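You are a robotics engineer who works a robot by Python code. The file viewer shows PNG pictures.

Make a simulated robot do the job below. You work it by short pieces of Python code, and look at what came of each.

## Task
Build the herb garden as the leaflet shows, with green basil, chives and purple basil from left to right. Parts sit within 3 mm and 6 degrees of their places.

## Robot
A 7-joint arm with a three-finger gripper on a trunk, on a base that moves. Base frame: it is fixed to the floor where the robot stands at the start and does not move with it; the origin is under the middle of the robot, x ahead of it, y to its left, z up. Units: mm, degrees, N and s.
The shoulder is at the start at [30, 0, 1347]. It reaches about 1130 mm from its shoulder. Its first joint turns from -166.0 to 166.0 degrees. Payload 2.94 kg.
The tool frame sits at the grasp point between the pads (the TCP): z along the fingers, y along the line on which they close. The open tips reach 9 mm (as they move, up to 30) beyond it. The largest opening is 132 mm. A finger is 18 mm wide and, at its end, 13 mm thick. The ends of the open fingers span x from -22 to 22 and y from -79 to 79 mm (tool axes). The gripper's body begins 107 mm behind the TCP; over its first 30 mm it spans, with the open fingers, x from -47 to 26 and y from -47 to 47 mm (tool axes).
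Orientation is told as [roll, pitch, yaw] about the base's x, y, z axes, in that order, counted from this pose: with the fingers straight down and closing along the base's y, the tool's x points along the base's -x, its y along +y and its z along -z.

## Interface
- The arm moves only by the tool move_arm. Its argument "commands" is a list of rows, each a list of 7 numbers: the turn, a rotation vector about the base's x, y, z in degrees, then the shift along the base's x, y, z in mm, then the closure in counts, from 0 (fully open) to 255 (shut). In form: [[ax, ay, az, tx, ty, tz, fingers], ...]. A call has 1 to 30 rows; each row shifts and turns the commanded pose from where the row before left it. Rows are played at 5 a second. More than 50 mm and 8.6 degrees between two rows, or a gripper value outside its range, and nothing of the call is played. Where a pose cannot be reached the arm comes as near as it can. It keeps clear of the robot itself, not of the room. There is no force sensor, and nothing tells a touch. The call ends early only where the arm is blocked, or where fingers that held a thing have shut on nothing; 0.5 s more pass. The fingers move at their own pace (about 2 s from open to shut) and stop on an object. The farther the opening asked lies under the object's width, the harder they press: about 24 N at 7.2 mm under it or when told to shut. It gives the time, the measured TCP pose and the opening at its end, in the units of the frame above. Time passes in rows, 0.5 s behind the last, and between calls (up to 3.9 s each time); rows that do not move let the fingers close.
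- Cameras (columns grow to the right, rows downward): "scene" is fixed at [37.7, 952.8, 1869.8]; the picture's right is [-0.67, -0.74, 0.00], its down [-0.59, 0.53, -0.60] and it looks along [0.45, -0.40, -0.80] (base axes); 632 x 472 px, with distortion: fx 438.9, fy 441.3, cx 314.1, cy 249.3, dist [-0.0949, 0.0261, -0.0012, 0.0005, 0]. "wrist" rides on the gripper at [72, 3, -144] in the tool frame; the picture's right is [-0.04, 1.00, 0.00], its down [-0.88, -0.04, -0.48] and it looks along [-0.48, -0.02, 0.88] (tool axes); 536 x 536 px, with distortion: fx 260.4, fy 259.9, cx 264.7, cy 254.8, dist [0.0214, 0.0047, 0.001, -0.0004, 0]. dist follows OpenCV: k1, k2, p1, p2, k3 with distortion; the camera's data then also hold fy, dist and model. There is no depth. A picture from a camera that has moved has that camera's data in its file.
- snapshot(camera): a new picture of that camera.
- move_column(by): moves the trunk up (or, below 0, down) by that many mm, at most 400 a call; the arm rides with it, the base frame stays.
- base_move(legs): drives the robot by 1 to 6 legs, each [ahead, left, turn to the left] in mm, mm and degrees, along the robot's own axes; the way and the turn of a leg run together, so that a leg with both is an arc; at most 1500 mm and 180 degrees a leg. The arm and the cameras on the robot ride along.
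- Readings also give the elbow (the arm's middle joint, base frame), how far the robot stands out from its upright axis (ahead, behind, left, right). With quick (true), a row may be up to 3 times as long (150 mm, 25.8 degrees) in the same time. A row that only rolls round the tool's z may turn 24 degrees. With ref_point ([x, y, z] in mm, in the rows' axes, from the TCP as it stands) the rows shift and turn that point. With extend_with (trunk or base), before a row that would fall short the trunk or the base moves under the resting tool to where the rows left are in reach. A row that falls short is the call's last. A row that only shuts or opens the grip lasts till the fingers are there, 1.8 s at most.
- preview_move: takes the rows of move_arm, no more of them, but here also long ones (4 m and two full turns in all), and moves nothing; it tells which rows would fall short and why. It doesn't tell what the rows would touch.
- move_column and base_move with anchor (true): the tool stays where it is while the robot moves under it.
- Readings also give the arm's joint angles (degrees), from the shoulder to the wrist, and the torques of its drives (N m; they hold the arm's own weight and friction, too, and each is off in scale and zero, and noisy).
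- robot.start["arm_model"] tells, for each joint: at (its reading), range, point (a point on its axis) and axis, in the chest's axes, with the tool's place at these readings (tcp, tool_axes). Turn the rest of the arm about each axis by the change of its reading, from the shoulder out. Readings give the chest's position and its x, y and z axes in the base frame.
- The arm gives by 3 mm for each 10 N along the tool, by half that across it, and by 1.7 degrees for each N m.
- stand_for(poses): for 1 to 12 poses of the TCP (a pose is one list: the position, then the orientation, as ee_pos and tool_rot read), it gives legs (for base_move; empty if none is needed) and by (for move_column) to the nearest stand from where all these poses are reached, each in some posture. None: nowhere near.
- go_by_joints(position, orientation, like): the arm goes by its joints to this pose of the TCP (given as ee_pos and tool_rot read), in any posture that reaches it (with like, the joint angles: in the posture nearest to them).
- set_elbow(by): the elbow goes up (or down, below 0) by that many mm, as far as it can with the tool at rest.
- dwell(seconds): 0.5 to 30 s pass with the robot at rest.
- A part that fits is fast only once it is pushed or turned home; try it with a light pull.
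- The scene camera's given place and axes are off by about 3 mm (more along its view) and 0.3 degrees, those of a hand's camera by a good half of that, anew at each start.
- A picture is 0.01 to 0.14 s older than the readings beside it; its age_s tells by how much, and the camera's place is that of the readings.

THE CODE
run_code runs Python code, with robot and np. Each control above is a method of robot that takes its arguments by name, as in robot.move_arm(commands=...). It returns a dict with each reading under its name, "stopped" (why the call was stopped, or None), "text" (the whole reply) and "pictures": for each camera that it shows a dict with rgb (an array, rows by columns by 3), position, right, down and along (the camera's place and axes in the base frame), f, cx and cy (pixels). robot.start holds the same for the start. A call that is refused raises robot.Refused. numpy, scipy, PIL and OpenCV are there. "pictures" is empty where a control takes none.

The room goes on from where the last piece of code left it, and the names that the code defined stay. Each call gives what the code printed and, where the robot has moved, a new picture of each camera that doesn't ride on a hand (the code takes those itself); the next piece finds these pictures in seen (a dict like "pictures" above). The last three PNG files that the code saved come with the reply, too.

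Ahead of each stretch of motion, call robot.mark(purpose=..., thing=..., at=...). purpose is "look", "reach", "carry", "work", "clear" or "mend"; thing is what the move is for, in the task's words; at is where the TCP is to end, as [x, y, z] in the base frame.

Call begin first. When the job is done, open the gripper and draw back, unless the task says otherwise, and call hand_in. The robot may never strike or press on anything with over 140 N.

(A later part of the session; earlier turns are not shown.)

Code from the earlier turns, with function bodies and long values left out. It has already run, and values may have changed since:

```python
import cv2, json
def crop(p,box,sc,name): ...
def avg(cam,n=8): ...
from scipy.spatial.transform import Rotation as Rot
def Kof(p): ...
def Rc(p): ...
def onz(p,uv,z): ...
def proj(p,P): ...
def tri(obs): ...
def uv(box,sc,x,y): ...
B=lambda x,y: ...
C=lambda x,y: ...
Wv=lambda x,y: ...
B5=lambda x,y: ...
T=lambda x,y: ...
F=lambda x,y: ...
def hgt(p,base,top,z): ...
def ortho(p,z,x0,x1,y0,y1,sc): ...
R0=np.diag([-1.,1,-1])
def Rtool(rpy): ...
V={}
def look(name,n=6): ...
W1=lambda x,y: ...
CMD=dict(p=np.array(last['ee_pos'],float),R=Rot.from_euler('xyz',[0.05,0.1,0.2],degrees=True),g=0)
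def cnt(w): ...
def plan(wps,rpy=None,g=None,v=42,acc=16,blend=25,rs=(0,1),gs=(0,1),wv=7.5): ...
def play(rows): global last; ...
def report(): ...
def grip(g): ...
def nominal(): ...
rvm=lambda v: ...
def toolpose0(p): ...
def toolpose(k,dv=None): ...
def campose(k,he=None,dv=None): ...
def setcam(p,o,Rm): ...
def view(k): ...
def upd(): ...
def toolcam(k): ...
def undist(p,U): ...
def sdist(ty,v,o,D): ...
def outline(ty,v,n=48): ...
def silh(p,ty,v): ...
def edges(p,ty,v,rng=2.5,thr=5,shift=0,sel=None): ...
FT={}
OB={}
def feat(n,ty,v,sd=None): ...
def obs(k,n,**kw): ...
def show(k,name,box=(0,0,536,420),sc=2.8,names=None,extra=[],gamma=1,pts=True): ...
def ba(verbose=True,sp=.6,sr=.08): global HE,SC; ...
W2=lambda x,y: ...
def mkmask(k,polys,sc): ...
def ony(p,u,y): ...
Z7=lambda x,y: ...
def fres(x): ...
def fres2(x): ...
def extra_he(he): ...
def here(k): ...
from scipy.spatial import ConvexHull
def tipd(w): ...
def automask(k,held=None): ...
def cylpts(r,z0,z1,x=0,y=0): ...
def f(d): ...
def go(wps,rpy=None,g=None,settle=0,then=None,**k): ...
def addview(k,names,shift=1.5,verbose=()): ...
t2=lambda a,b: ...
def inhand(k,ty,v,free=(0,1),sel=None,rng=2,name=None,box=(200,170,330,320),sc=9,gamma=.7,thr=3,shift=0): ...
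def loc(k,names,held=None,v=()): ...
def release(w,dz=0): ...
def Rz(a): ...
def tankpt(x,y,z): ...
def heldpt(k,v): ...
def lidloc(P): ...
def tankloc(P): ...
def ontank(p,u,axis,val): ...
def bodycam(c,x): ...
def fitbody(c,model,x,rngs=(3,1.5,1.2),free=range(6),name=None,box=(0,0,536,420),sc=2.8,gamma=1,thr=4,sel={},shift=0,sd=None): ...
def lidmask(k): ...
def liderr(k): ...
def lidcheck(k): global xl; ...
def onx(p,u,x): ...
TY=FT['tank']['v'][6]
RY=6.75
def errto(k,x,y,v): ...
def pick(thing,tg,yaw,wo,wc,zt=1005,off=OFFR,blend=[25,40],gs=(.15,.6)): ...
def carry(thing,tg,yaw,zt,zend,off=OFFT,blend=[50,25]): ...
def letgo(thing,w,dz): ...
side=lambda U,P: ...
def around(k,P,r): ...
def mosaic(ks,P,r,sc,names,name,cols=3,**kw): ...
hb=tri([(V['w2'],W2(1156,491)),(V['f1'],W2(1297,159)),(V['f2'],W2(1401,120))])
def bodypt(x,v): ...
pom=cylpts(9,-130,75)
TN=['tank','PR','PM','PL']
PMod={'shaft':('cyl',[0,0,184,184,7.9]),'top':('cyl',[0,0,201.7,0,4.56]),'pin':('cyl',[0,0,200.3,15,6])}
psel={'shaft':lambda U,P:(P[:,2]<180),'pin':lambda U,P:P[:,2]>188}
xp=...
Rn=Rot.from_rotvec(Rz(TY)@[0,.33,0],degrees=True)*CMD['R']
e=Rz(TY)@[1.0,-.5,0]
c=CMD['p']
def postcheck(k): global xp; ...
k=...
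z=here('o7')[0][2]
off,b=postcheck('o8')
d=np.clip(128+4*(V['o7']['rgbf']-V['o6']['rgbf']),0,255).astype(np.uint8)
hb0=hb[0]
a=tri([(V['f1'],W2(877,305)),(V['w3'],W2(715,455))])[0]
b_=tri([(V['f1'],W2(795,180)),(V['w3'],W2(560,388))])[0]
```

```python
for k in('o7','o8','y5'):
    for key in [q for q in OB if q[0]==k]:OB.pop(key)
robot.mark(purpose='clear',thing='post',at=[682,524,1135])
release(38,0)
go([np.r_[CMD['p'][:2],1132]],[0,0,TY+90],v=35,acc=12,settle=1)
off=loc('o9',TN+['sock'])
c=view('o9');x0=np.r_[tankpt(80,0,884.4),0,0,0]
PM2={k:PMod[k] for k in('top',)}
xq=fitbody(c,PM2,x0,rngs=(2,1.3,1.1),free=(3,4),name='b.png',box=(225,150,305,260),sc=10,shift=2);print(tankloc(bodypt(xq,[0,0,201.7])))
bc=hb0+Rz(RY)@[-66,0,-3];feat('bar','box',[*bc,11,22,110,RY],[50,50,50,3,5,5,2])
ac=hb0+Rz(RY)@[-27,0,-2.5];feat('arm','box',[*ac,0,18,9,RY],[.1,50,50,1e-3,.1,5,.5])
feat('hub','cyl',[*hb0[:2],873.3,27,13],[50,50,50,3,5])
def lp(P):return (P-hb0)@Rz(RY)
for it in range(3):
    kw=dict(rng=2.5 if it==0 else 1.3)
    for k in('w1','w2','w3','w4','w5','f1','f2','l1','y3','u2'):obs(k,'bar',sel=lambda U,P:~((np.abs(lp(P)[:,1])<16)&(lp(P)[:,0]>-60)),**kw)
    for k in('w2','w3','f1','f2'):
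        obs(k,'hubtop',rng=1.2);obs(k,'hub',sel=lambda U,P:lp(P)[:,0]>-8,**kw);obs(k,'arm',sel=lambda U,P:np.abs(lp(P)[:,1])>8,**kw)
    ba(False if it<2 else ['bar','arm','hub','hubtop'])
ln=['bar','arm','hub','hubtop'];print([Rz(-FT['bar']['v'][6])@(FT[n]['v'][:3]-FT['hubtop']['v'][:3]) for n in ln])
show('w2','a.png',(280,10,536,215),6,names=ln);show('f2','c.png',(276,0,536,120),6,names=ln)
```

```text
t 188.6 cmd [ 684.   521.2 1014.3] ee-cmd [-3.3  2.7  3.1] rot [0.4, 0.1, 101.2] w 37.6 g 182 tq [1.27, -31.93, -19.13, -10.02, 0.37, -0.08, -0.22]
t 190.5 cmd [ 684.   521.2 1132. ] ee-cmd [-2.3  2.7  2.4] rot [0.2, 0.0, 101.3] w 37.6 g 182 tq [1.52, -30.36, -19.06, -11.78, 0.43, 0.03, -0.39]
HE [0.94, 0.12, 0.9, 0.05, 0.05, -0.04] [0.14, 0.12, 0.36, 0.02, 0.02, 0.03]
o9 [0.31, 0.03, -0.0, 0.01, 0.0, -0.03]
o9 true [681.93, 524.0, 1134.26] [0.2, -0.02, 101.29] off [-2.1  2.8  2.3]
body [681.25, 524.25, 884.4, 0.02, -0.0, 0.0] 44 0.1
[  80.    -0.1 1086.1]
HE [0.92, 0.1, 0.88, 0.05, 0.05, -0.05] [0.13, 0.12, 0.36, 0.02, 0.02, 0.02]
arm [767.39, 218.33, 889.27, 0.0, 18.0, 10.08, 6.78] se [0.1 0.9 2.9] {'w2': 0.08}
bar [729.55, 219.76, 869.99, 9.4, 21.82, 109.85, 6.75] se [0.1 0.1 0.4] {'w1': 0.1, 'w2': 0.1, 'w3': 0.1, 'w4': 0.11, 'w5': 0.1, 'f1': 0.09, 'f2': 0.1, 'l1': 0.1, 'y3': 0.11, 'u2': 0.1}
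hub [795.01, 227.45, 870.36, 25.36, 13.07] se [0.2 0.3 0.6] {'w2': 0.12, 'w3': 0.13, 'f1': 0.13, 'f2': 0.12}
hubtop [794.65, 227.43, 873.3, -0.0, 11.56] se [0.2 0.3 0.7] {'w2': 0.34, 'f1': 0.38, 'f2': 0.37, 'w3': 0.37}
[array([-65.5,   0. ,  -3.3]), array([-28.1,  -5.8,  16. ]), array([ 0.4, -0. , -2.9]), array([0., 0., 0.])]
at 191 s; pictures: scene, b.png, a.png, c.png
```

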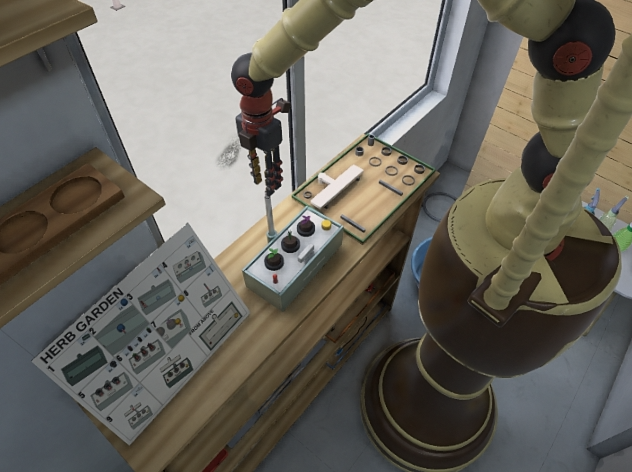

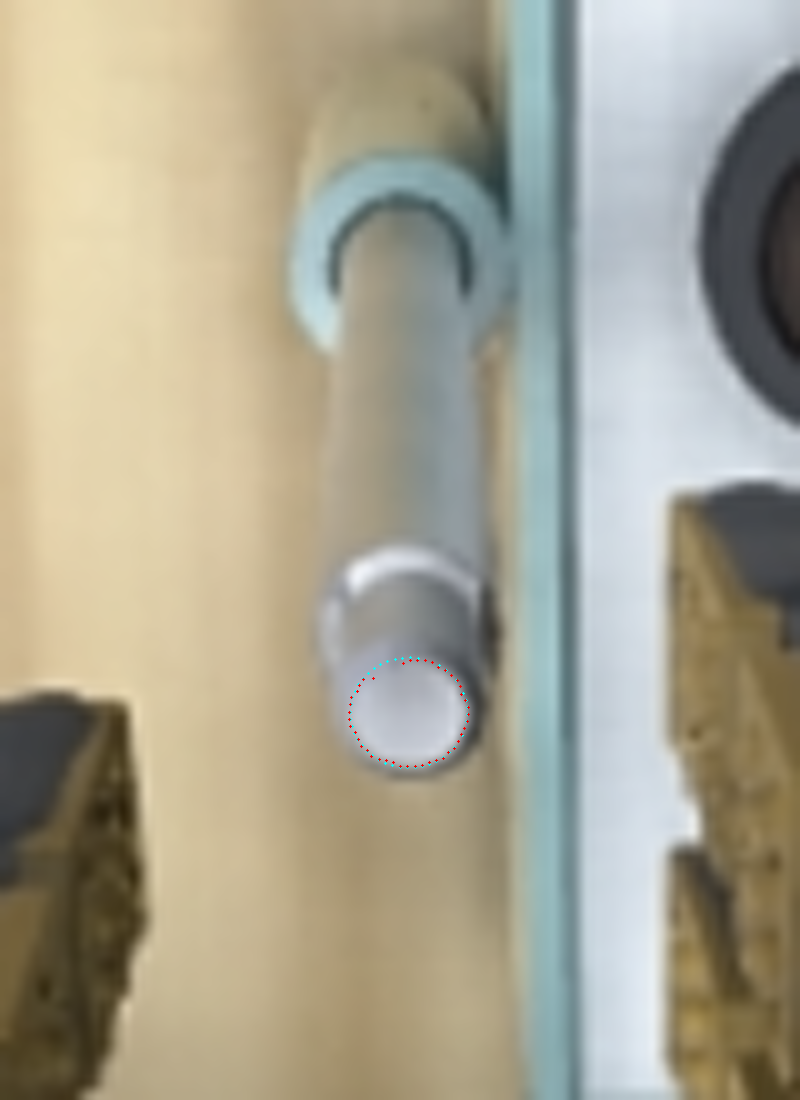

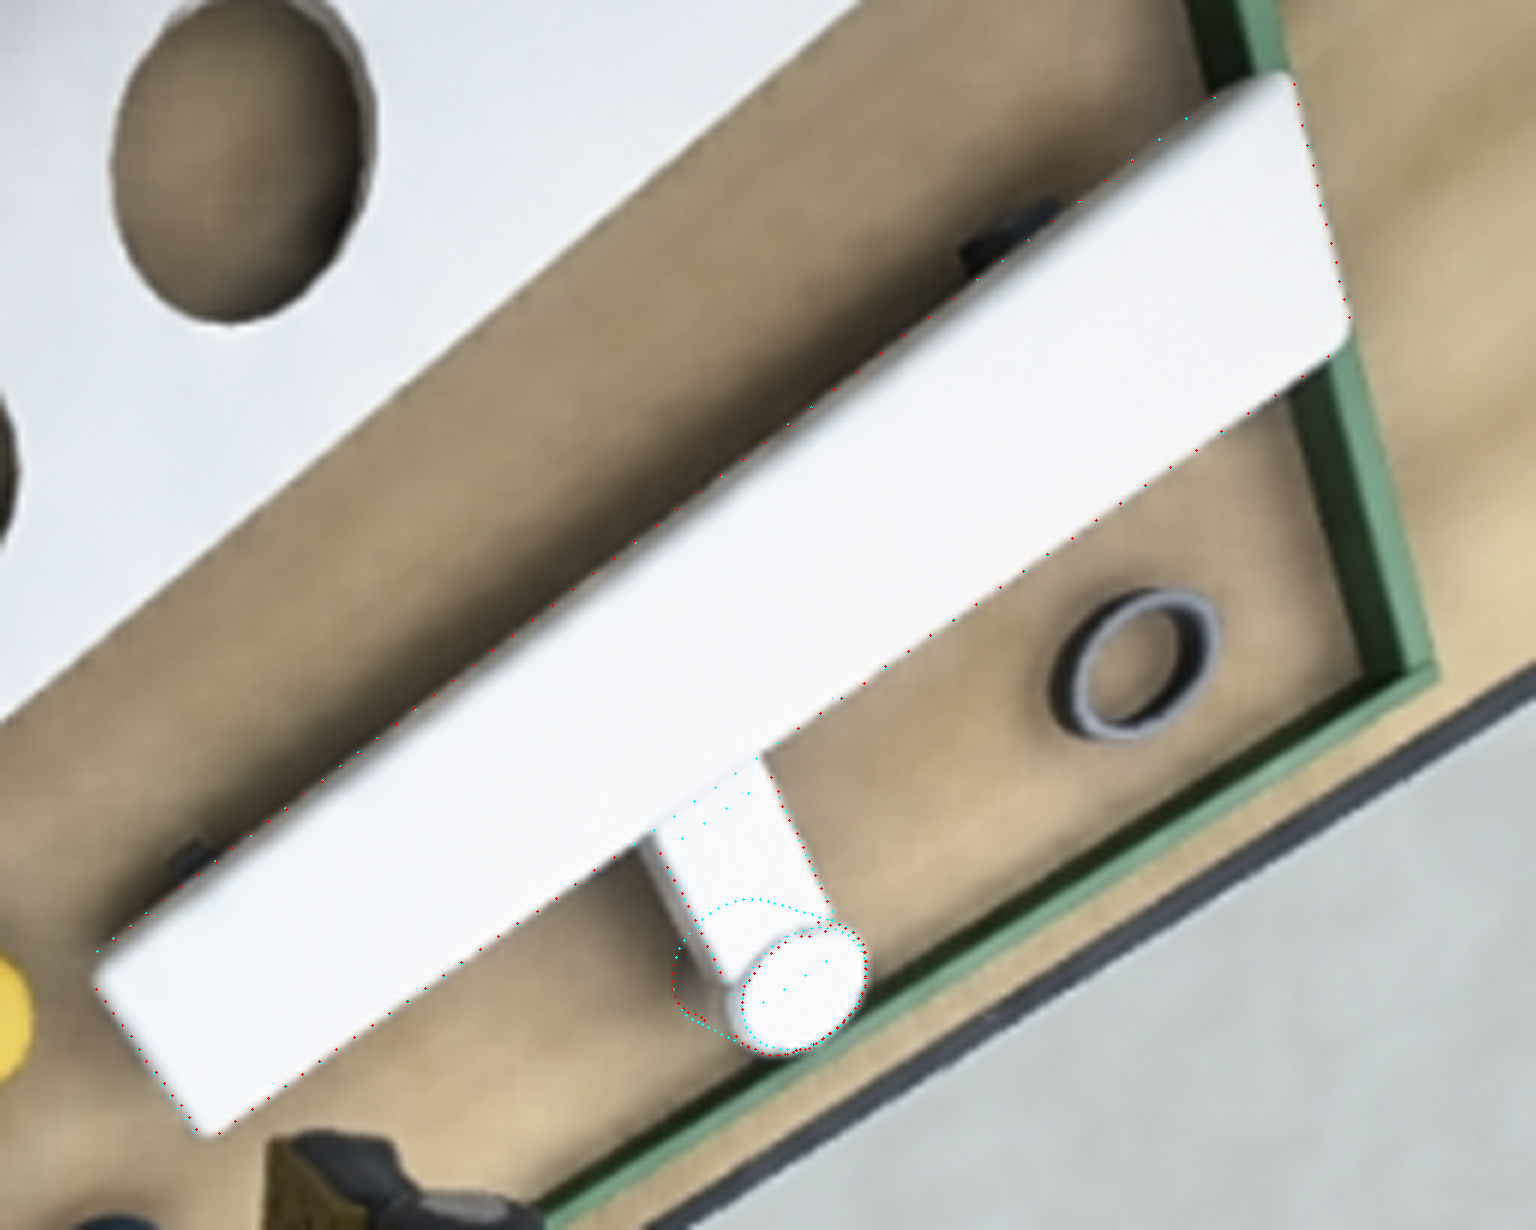

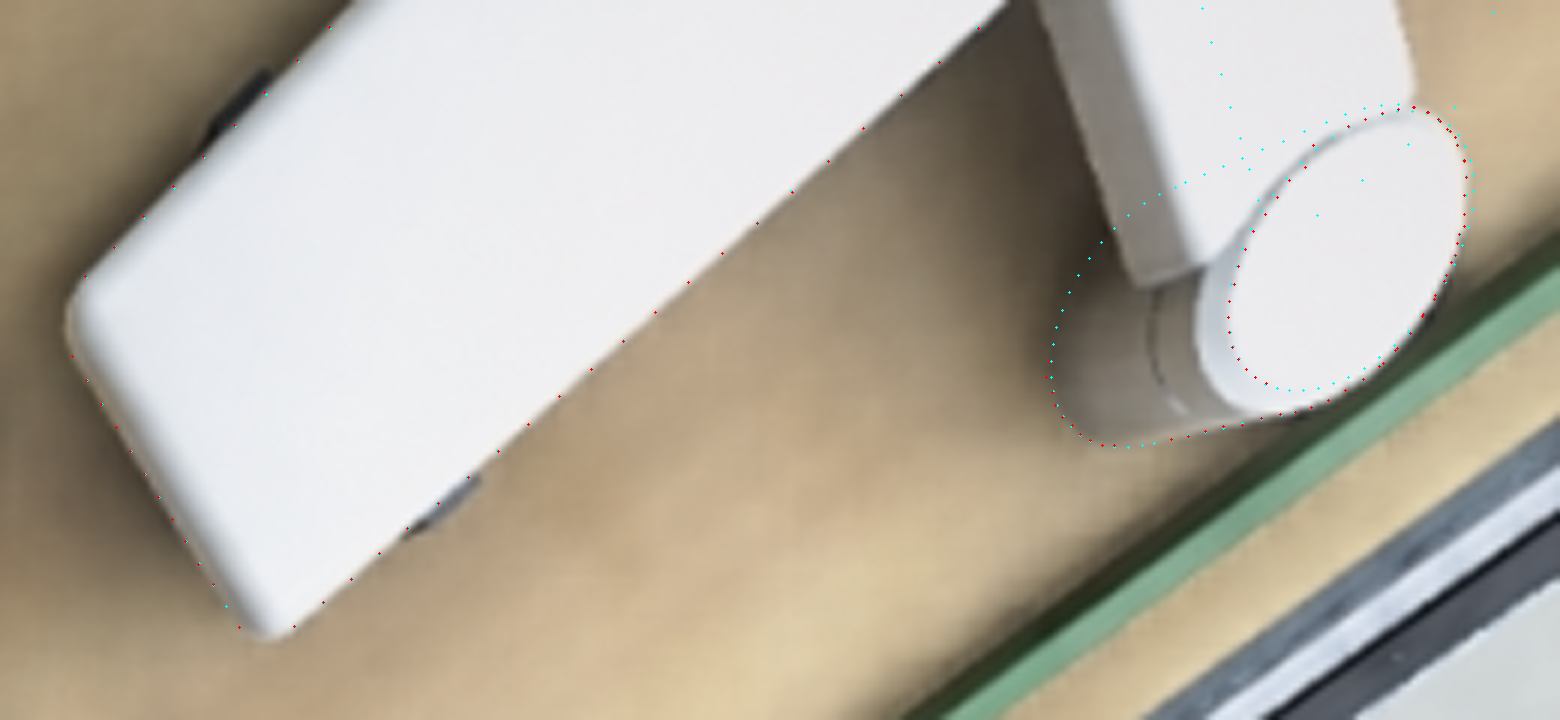

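```python
for key in [q for q in OB if q[1]=='arm']:OB.pop(key)
FT.pop('arm')
hv=FT['hub']['v'];tg=np.r_[hv[:2],886.8];robot.mark(purpose='reach',thing='lamp',at=tg.tolist());c=CMD['p'];q=tg+[0,0,28]-[-1.8,2.2,2.2]
go([[c[0]+28,c[1]-75,c[2]],[q[0],q[1],975],q],[0,0,RY-.1],rs=(.05,.85),blend=[35,30],acc=10,settle=2)
off=loc('m1',['bar','hubtop','tray'],v=['bar','hubtop'])
show('m1','a.png',names=['bar','hubtop','hub','tray']);show('m1','b.png',(200,130,330,280),9,names=['bar','hubtop','hub','tray'],gamma=1.5)
```

```text
t 195.0 cmd [796.8 225.3 912.6] ee-cmd [-2.6  2.   3. ] rot [0.0, 0.2, 7.1] w 37.6 g 182 tq [0.88, -34.2, -18.56, -10.47, 0.38, 0.01, -0.21]
HE [0.93, 0.12, 0.85, 0.05, 0.06, -0.05] [0.13, 0.11, 0.36, 0.02, 0.02, 0.02]
m1 [-0.13, 0.52, -0.64, -0.02, 0.04, 0.04]
bar [729.54, 219.73, 869.99, 9.33, 21.84, 109.83, 6.76] se [0.1 0.1 0.4] {'w1': 0.1, 'w2': 0.1, 'w3': 0.08, 'w4': 0.12, 'w5': 0.1, 'f1': 0.1, 'f2': 0.11, 'l1': 0.11, 'y3': 0.11, 'u2': 0.11, 'm1': 0.1}
hubtop [794.55, 226.63, 874.74, -0.0, 11.52] se [0.2 0.2 0.5] {'w2': 0.31, 'f1': 0.37, 'f2': 0.36, 'w3': 0.89, 'm1': 0.21}
m1 true [794.03, 227.55, 914.74] [-0.03, 0.2, 7.15] off [-2.8  2.3  2.1]
at 195 s; pictures: scene, a.png, b.png
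```

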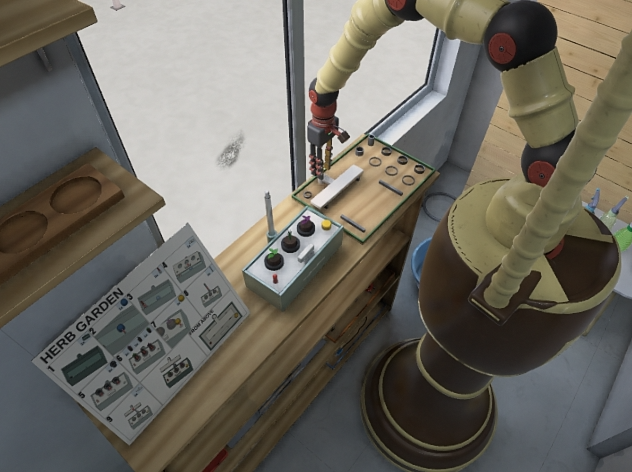

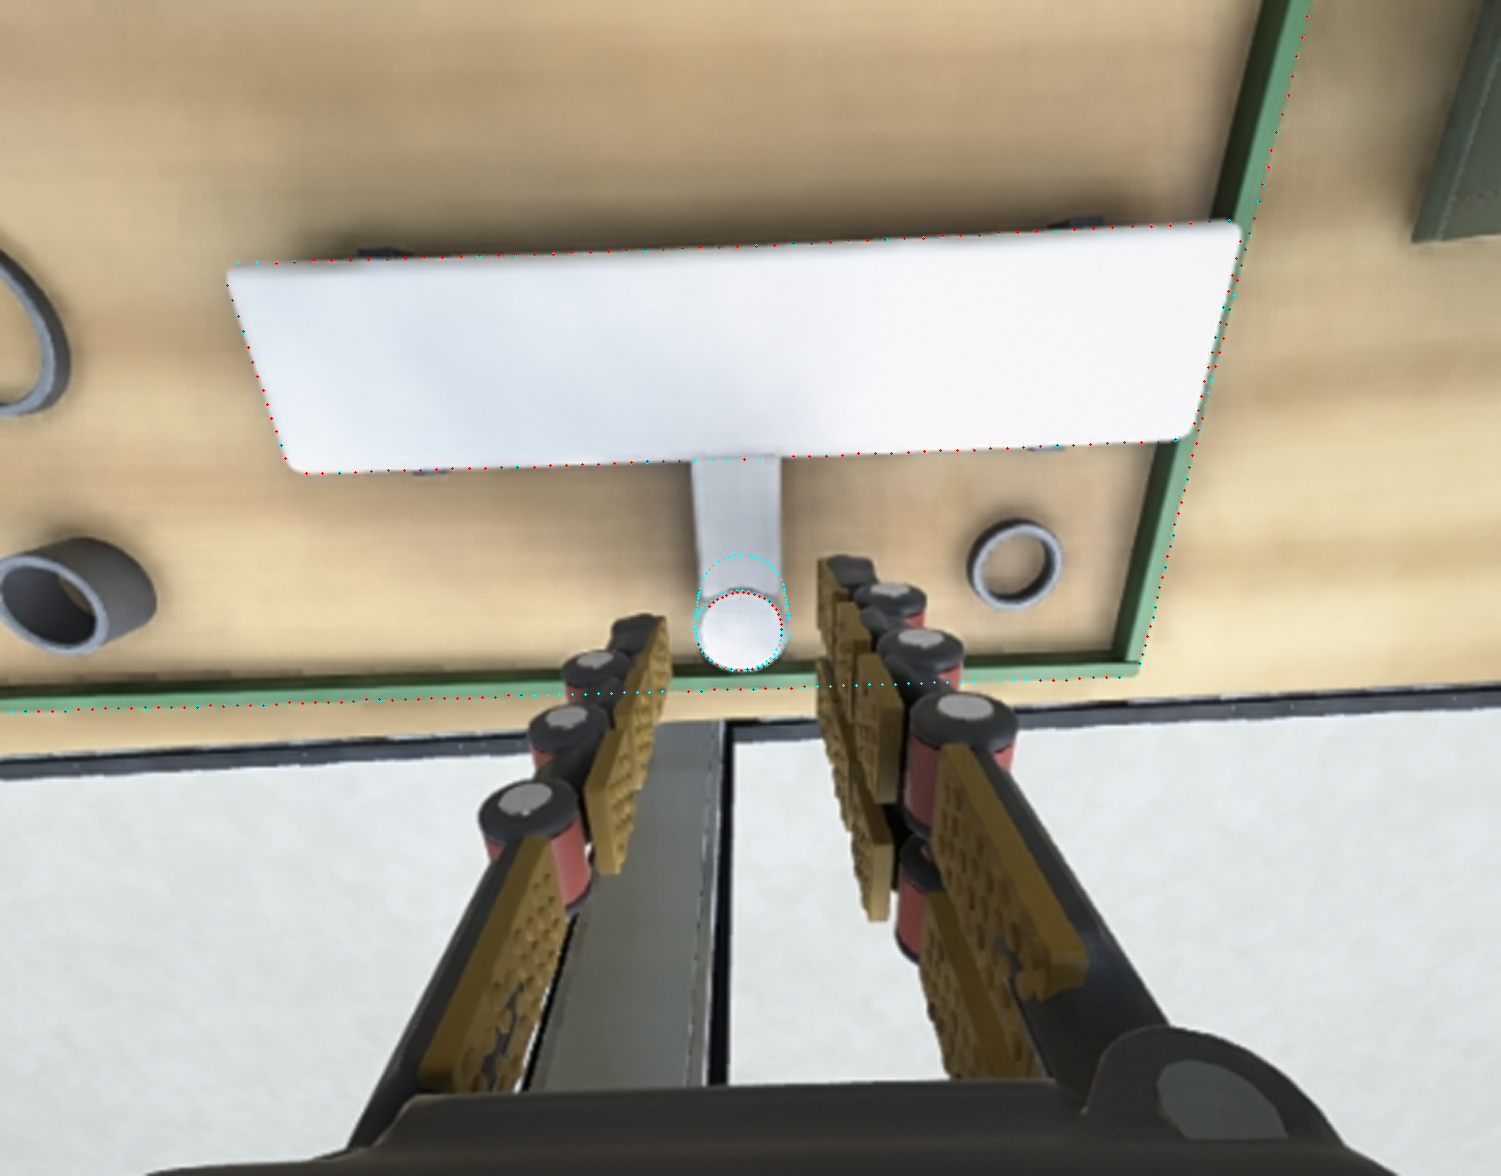

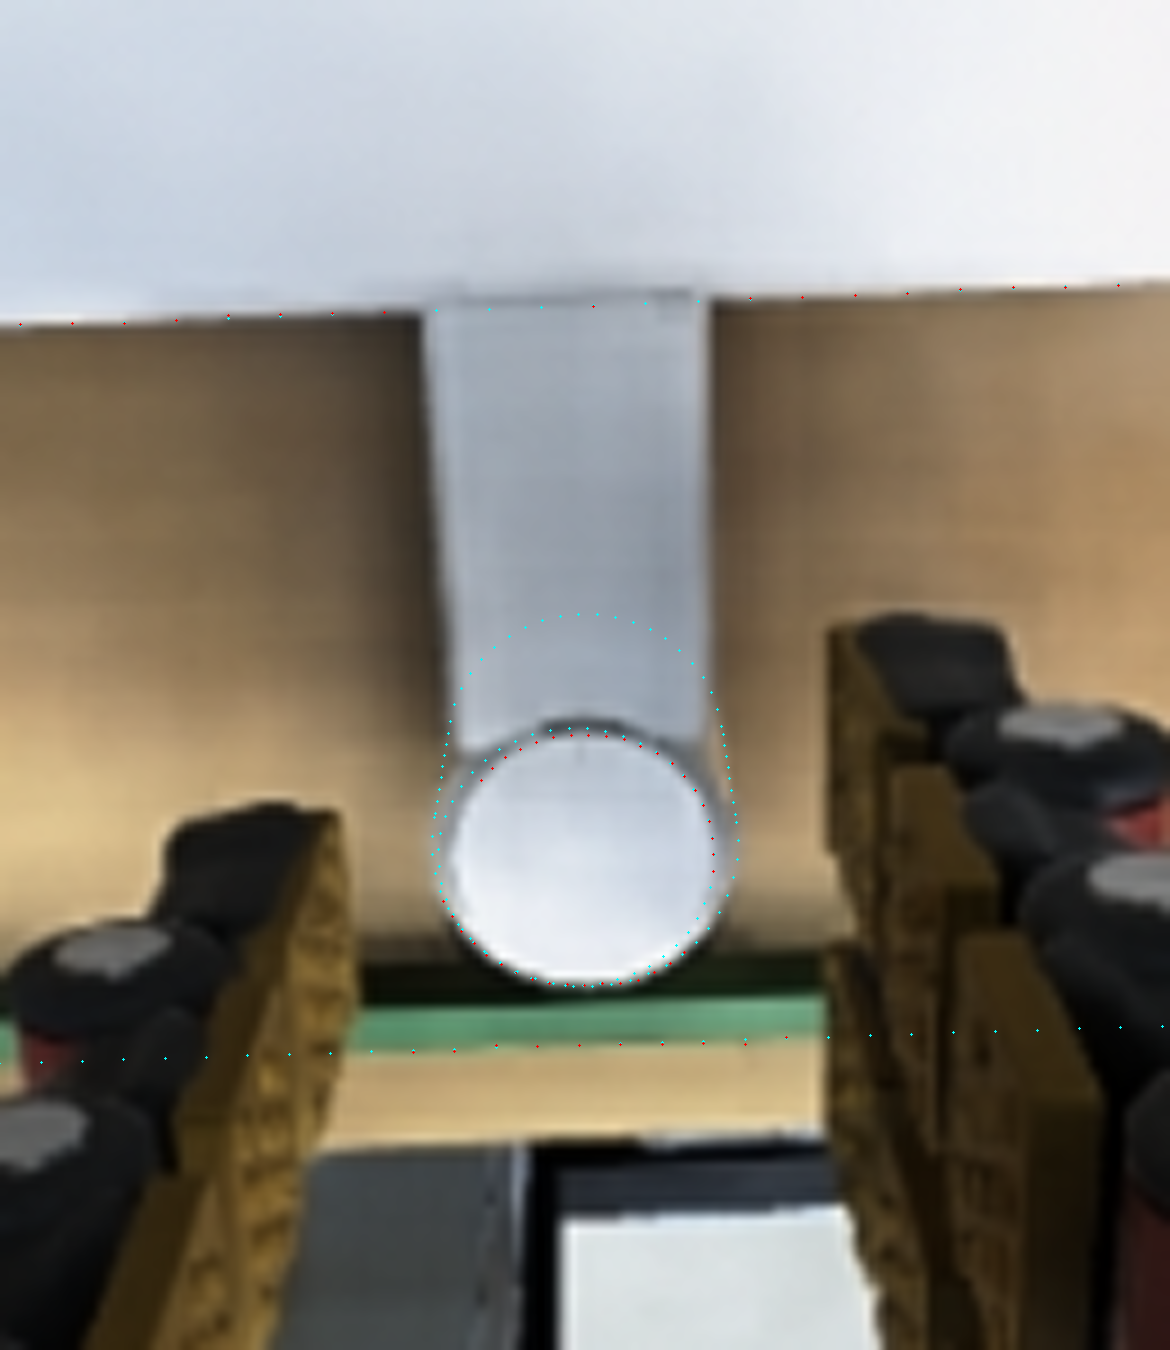

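```python
for key in [q for q in OB if q[1]=='hubtop']:OB.pop(key)
tg=np.r_[795.05,227.5,886.8]-Rz(RY)@[0,.3,0]
go([tg-[-2.3,2.2,2.1]],[0,-.1,RY-.4],v=12,acc=6,settle=1,then=255)
LMod={'bar':('box',[-66,0,24,9.33,21.84,109.83,0]),'arm':('box',[-28,0,25,9,16,11,0]),'hub':('cyl',[0,0,24.4,20,13.05])}
lsel={'bar':lambda U,P:~((np.abs(P[:,1])<14)&(P[:,0]>-60)),'arm':lambda U,P:np.abs(P[:,1])>10.5,'hub':lambda U,P:P[:,0]>5}
def lampmask(k,x):
    automask(k,cylpts(14,-42,-14));c=toolcam(k);m=np.zeros((536,536),np.uint8)
    for P in([bodypt(x,[a,b,z]) for a in(-88,-44) for b in(-110,110) for z in(14,25)],[bodypt(x,[a,b,25]) for a in(-50,0) for b in(-11,11)]):
        U=proj(c,P);cv2.fillConvexPoly(m,np.int32(U[ConvexHull(U).vertices].round()),1)
    V[k]['mask']|=cv2.dilate(m,np.ones((7,7),np.uint8))>0
def lampfit(k,x,name=None,rngs=(3,1.5,1.2)):
    look(k);upd();c=toolcam(k)
    return fitbody(c,LMod,x,sel=lsel,name=name,rngs=rngs,sd=np.array([.5,1,1,3,5,3]))
xm=lampfit('m2',np.array([0,.3,-40.8,0,0,0]),'a.png');lampmask('m2',xm);addview('m2',['tray']);print(here('m2'))
```

```text
t 197.2 cmd [797.4 225.  884.7] ee-cmd [-3.3  2.7  3.1] rot [0.3, 0.1, 6.7] w 25.3 g 255 tq [1.77, -35.66, -18.54, -8.68, 0.46, -0.13, -0.22]
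body [1.48, 0.29, -41.73, -0.1, -0.08, 0.34] 162 0.1
HE [0.94, 0.12, 0.85, 0.05, 0.06, -0.05] [0.13, 0.11, 0.36, 0.02, 0.02, 0.02]
m2 [-0.22, 0.0, -0.12, -0.0, -0.01, 0.02]
(array([793.6, 227.7, 887.8]), array([0.2, 0.1, 6.7]))
at 197 s; pictures: scene, a.png
```

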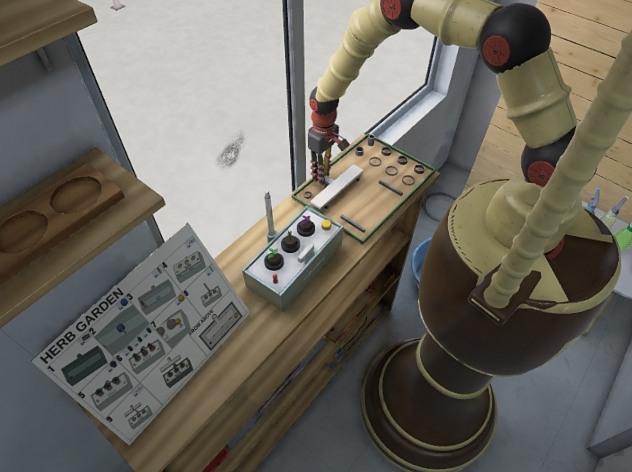

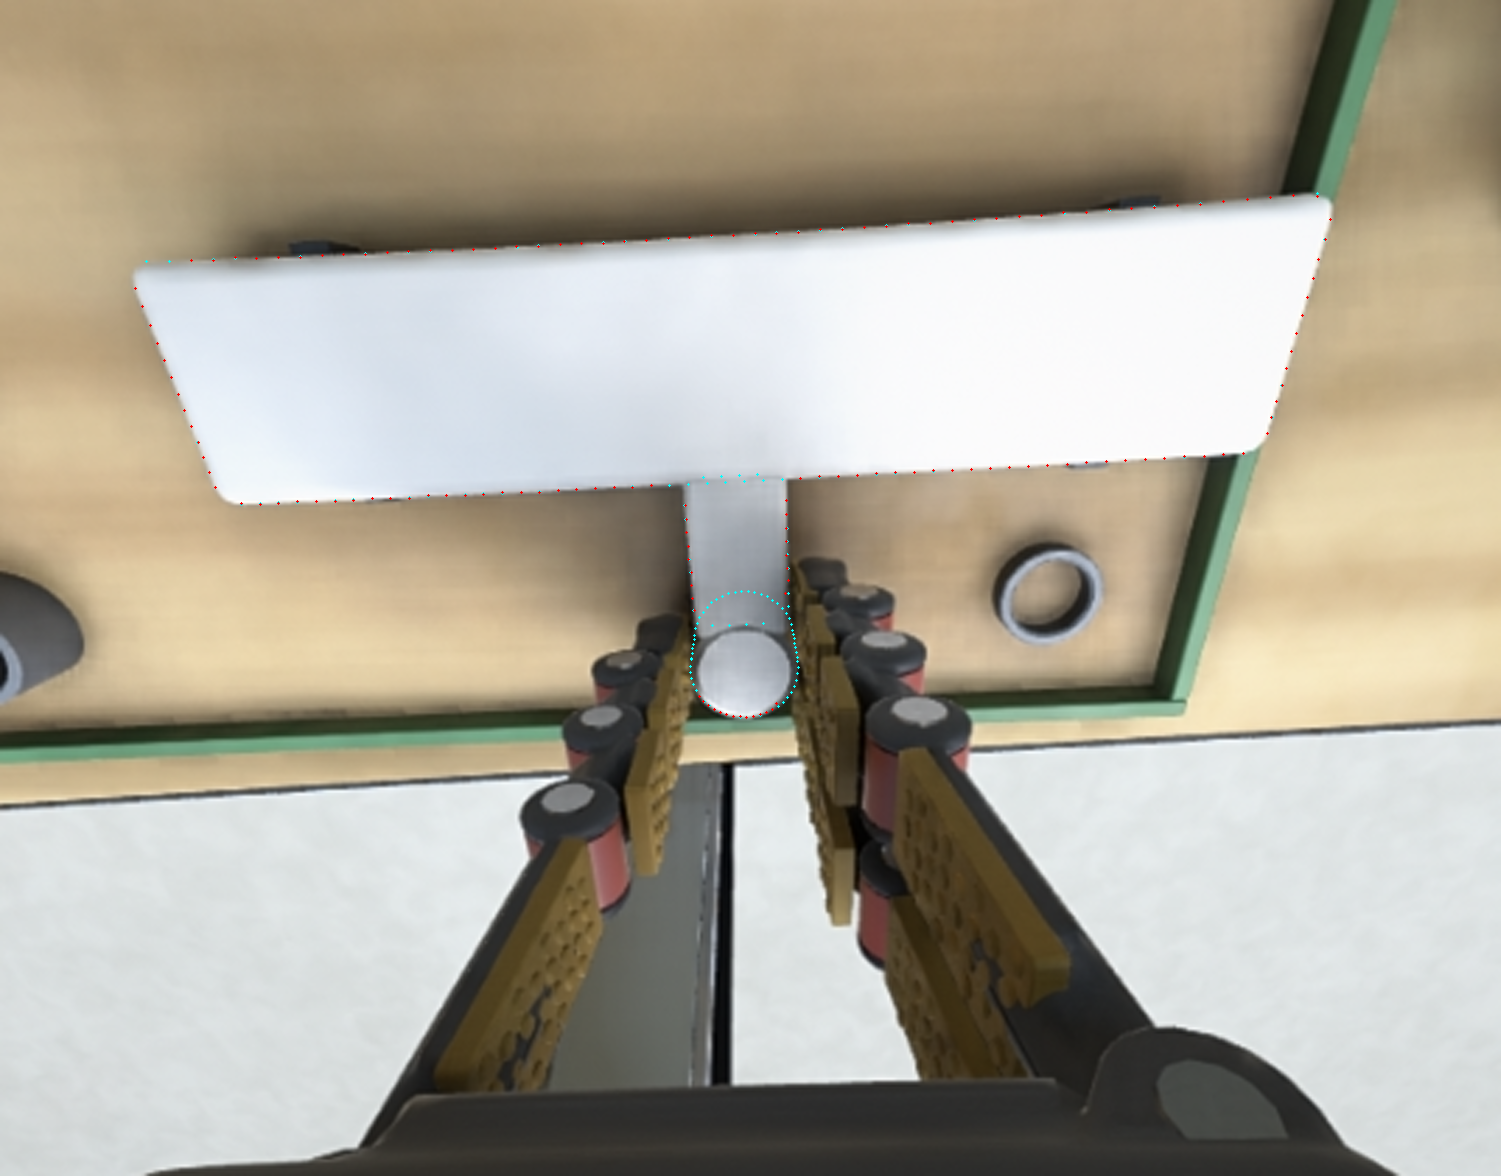

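```python
pp=tankpt(80,0,1086.1)
robot.mark(purpose='carry',thing='lamp',at=[pp[0],pp[1],1110])
go([CMD['p']+[0,0,22]],v=10,acc=5)
x1=lampfit('m3',xm,'b.png',rngs=(5,2,1.2))
assert np.abs(x1[3:]-xm[3:]).max()<1.5
xm=x1
c=CMD['p'];q=pp+[0,0,9]-Rz(TY)@xm[:3]-[-2.3,2.7,2.4]
go([[c[0],c[1],1000],[c[0]-35,c[1]+95,1165],[q[0],q[1],1165],q],[0,-.1,TY-.4-xm[5]],rs=(.2,.7),blend=[50,50,25],v=36,acc=7,settle=2)
xm=lampfit('m4',xm);lampmask('m4',xm);addview('m4',['tank','tray']);print(here('m4'),here('m4')[0]-CMD['p'])
def lamperr(k,x):
    t,Rm=toolpose(k);Rb=Rm@R0@Rot.from_euler('xyz',x[3:],degrees=True).as_matrix();c=tankloc(heldpt(k,x[:3]));e=Rot.from_matrix(Rz(-FT['tank']['v'][6])@Rb).as_euler('xyz',degrees=True)
    print('lamp in tank frame',c.round(2).tolist(),e.round(2).tolist());return c,e
c,e=lamperr('m4',xm)
FT['post2']=dict(ty='cyl',v=np.r_[pp[:2],1068,140,7.9])
show('m4','a.png',names=['tank','tray','post2'])
xs=fitbody(V['m4']['scene'],{'bar':LMod['bar']},np.r_[heldpt('m4',xm[:3]),e[0],e[1],TY],rngs=(1.5,1),free=(0,1,5),name='c.png',box=(225,135,335,260),sc=9,sel=lsel);print(tankloc(xs[:3]))
```

```text
t 198.4 cmd [797.4 225.  906.7] ee-cmd [-4.4  2.1  3.4] rot [-0.3, 0.2, 6.7] w 25.3 g 255 tq [1.32, -34.97, -19.7, -10.02, 0.32, 0.03, -0.2]
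body [2.16, 0.34, -41.86, -0.32, -2.61, 0.2] 158 0.11
Traceback (most recent call last):
  File "code60", line 6, in <module>
    assert np.abs(x1[3:]-xm[3:]).max()<1.5
           ^^^^^^^^^^^^^^^^^^^^^^^^^^^^^^^
AssertionError
at 198 s; pictures: scene, b.png
```

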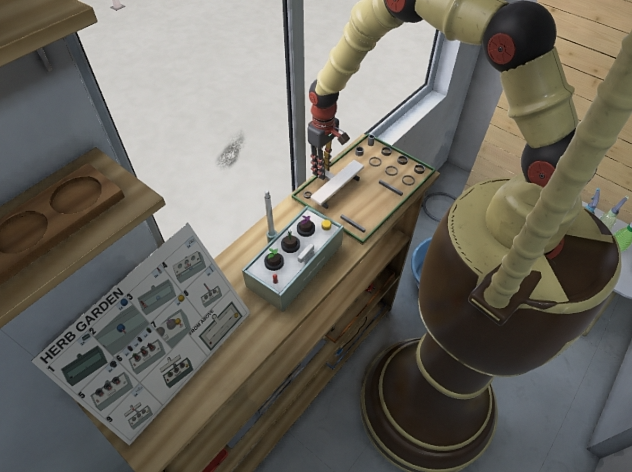

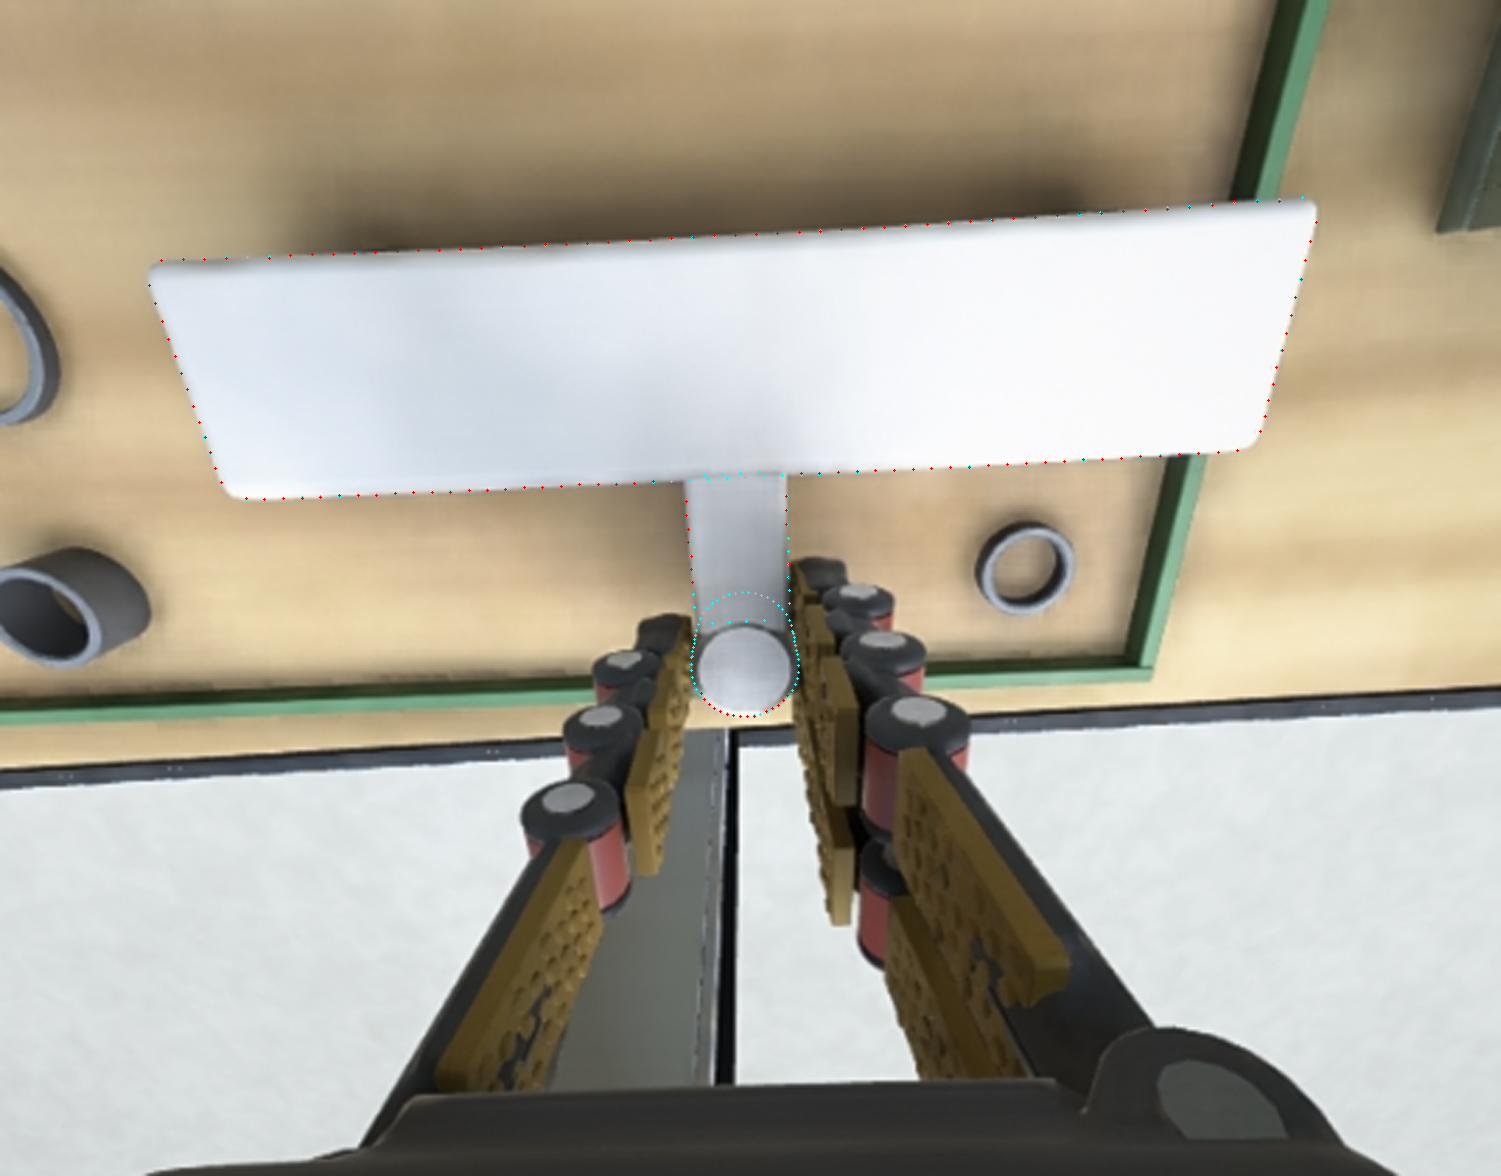

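```python
x2=lampfit('m3b',x1,rngs=(5,2,1.2))
last=robot.dwell(seconds=1);report()
x3=lampfit('m3c',x2,'a.png',rngs=(5,2,1.2))
```

```text
body [2.15, 0.35, -41.87, -0.32, -2.61, 0.2] 158 0.11
t 199.4 cmd [797.4 225.  906.7] ee-cmd [-4.4  2.3  3.2] rot [-0.3, 0.1, 6.7] w 25.3 g 255 tq [2.23, -35.31, -18.27, -9.1, 0.43, -0.03, -0.07]
body [2.18, 0.36, -41.83, -0.33, -2.67, 0.21] 158 0.11
at 199 s; pictures: scene, a.png
```

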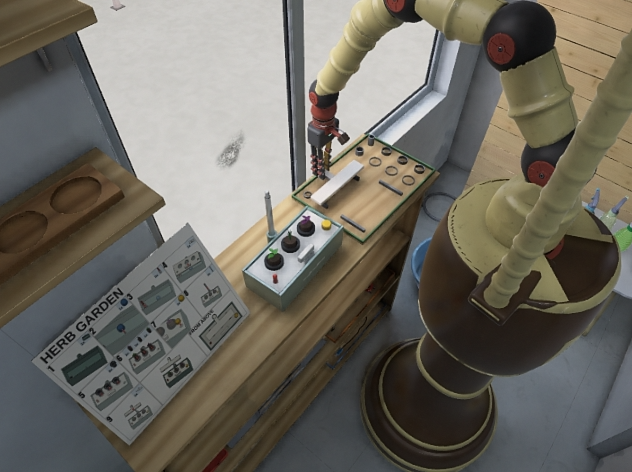

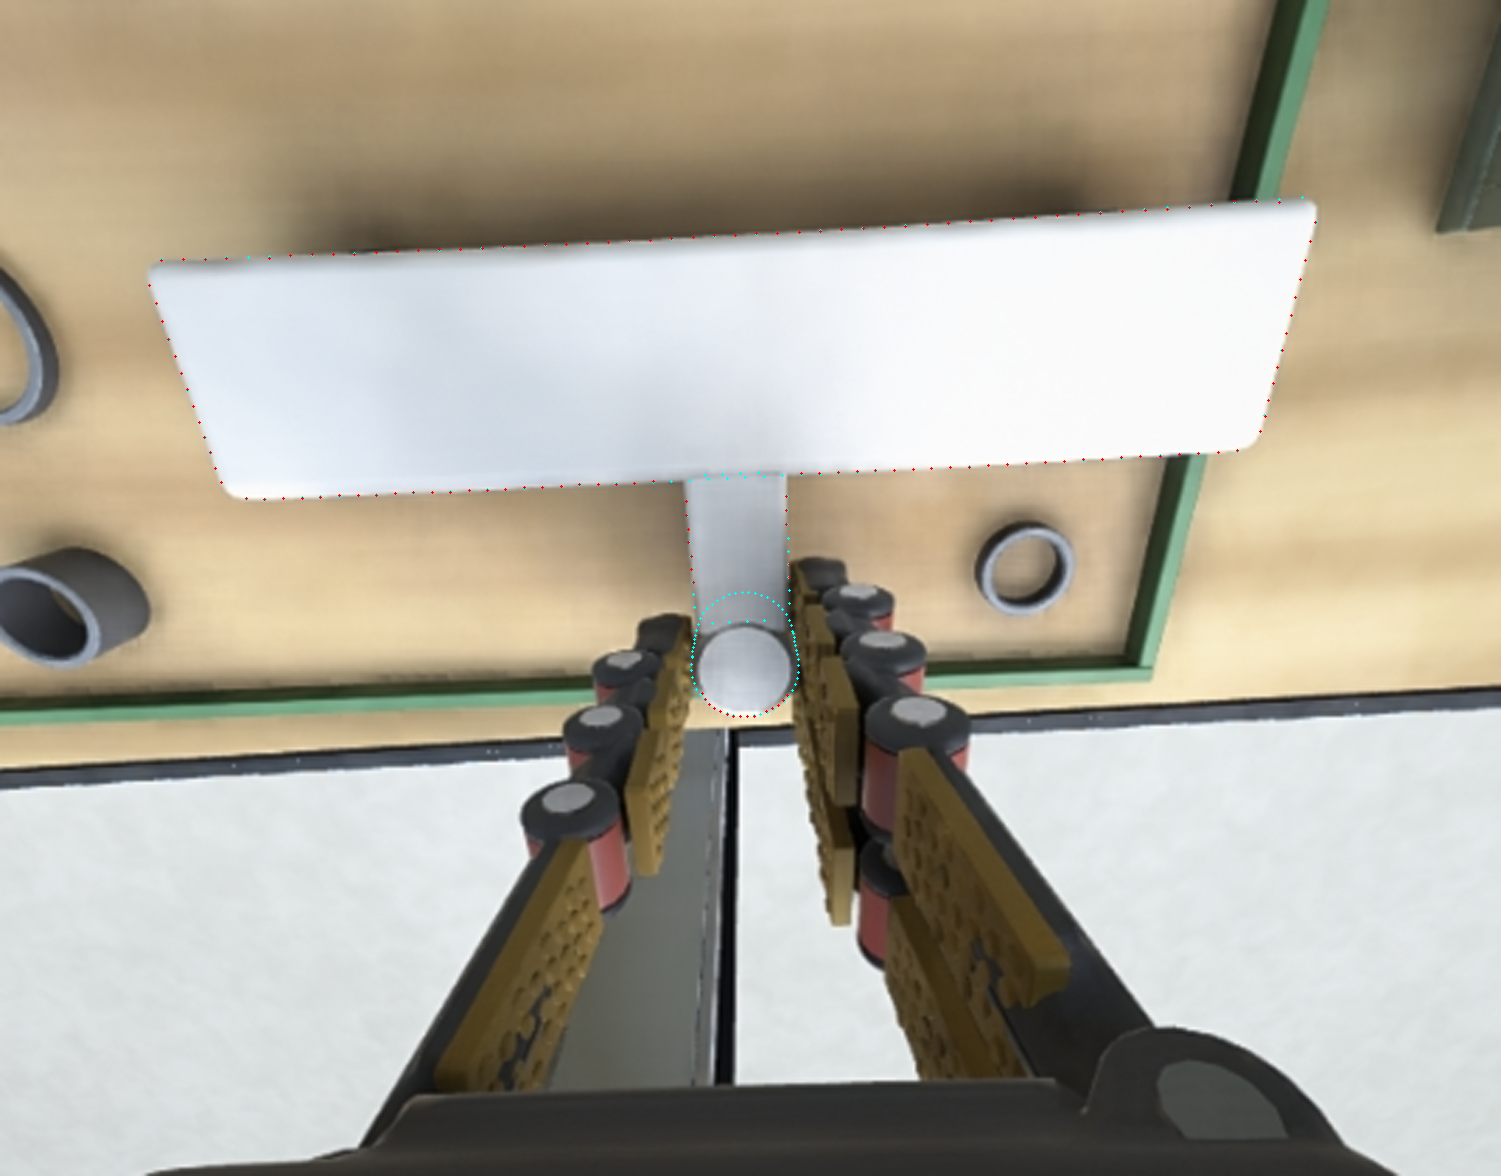

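```python
xm=x3
def lamperr(k,x):
    t,Rm=toolpose(k);Rb=Rm@R0@Rot.from_euler('xyz',x[3:],degrees=True).as_matrix();c=tankloc(heldpt(k,x[:3]));e=Rot.from_matrix(Rz(-FT['tank']['v'][6])@Rb).as_euler('xyz',degrees=True)
    print('lamp in tank frame',c.round(2).tolist(),e.round(2).tolist());return c,e
def level(x): return Rot.from_euler('xyz',[0,-.1,TY-.35],degrees=True)*Rot.from_euler('xyz',x[3:],degrees=True).inv()
c=CMD['p']
go([[c[0],c[1],1000],[760,325,1145]],level(xm),rs=(.2,1),blend=50,v=30,acc=5)
x4=lampfit('m4a',xm,'b.png',rngs=(6,3,1.5,1.2))
assert np.abs(x4[3:]-xm[3:]).max()<3
xm=x4;Rl=level(xm)
q=pp+[0,0,9]-Rl.apply(xm[:3])-[-2.6,2.7,2.5]
go([[q[0],q[1],1165],q],Rl,rs=(0,.7),blend=30,v=28,acc=5,settle=2)
xm=lampfit('m4',xm,rngs=(6,3,1.5,1.2));lampmask('m4',xm);addview('m4',['tank']);print(here('m4'),here('m4')[0]-CMD['p'])
c,e=lamperr('m4',xm)
FT['post2']=dict(ty='cyl',v=np.r_[pp[:2],1068,140,7.9])
show('m4','a.png',names=['tank','tray','post2'])
xs=fitbody(V['m4']['scene'],{'bar':LMod['bar']},np.r_[heldpt('m4',xm[:3]),e[0],e[1],TY],rngs=(1.5,1),free=(0,1,5),name='c.png',box=(225,135,335,260),sc=9,sel=lsel);print(tankloc(xs[:3]))
```

```text
t 202.8 cmd [ 760.  325. 1145.] ee-cmd [-3.   3.   3.4] rot [0.3, 2.7, 11.1] w 25.3 g 255 tq [1.87, -30.2, -20.37, -12.03, 0.55, 0.19, -0.24]
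body [2.24, 0.31, -41.69, -0.26, -2.9, 0.2] 154 0.1
t 206.0 cmd [ 683.7  521.  1134.3] ee-cmd [-3.1  2.6  1.8] rot [0.3, 2.6, 11.1] w 25.3 g 255 tq [1.87, -29.84, -20.63, -13.11, 0.56, 0.21, -0.3]
body [2.28, 0.29, -41.78, -0.3, -2.99, 0.19] 151 0.13
HE [0.94, 0.12, 0.86, 0.05, 0.06, -0.05] [0.13, 0.11, 0.36, 0.02, 0.02, 0.02]
m4 [-0.31, 0.07, 0.31, -0.01, 0.03, -0.06]
(array([ 680.3,  523.9, 1136.4]), array([ 0.3,  2.7, 11. ])) [-3.4  2.9  2. ]
lamp in tank frame [79.32, 0.37, 1094.55] [-0.02, -0.31, -0.11]
body [681.6, 523.32, 1094.55, -0.02, -0.31, 11.27] 122 0.14
[  80.2   -0.9 1094.5]
at 206 s; pictures: scene, b.png, a.png, c.png
```

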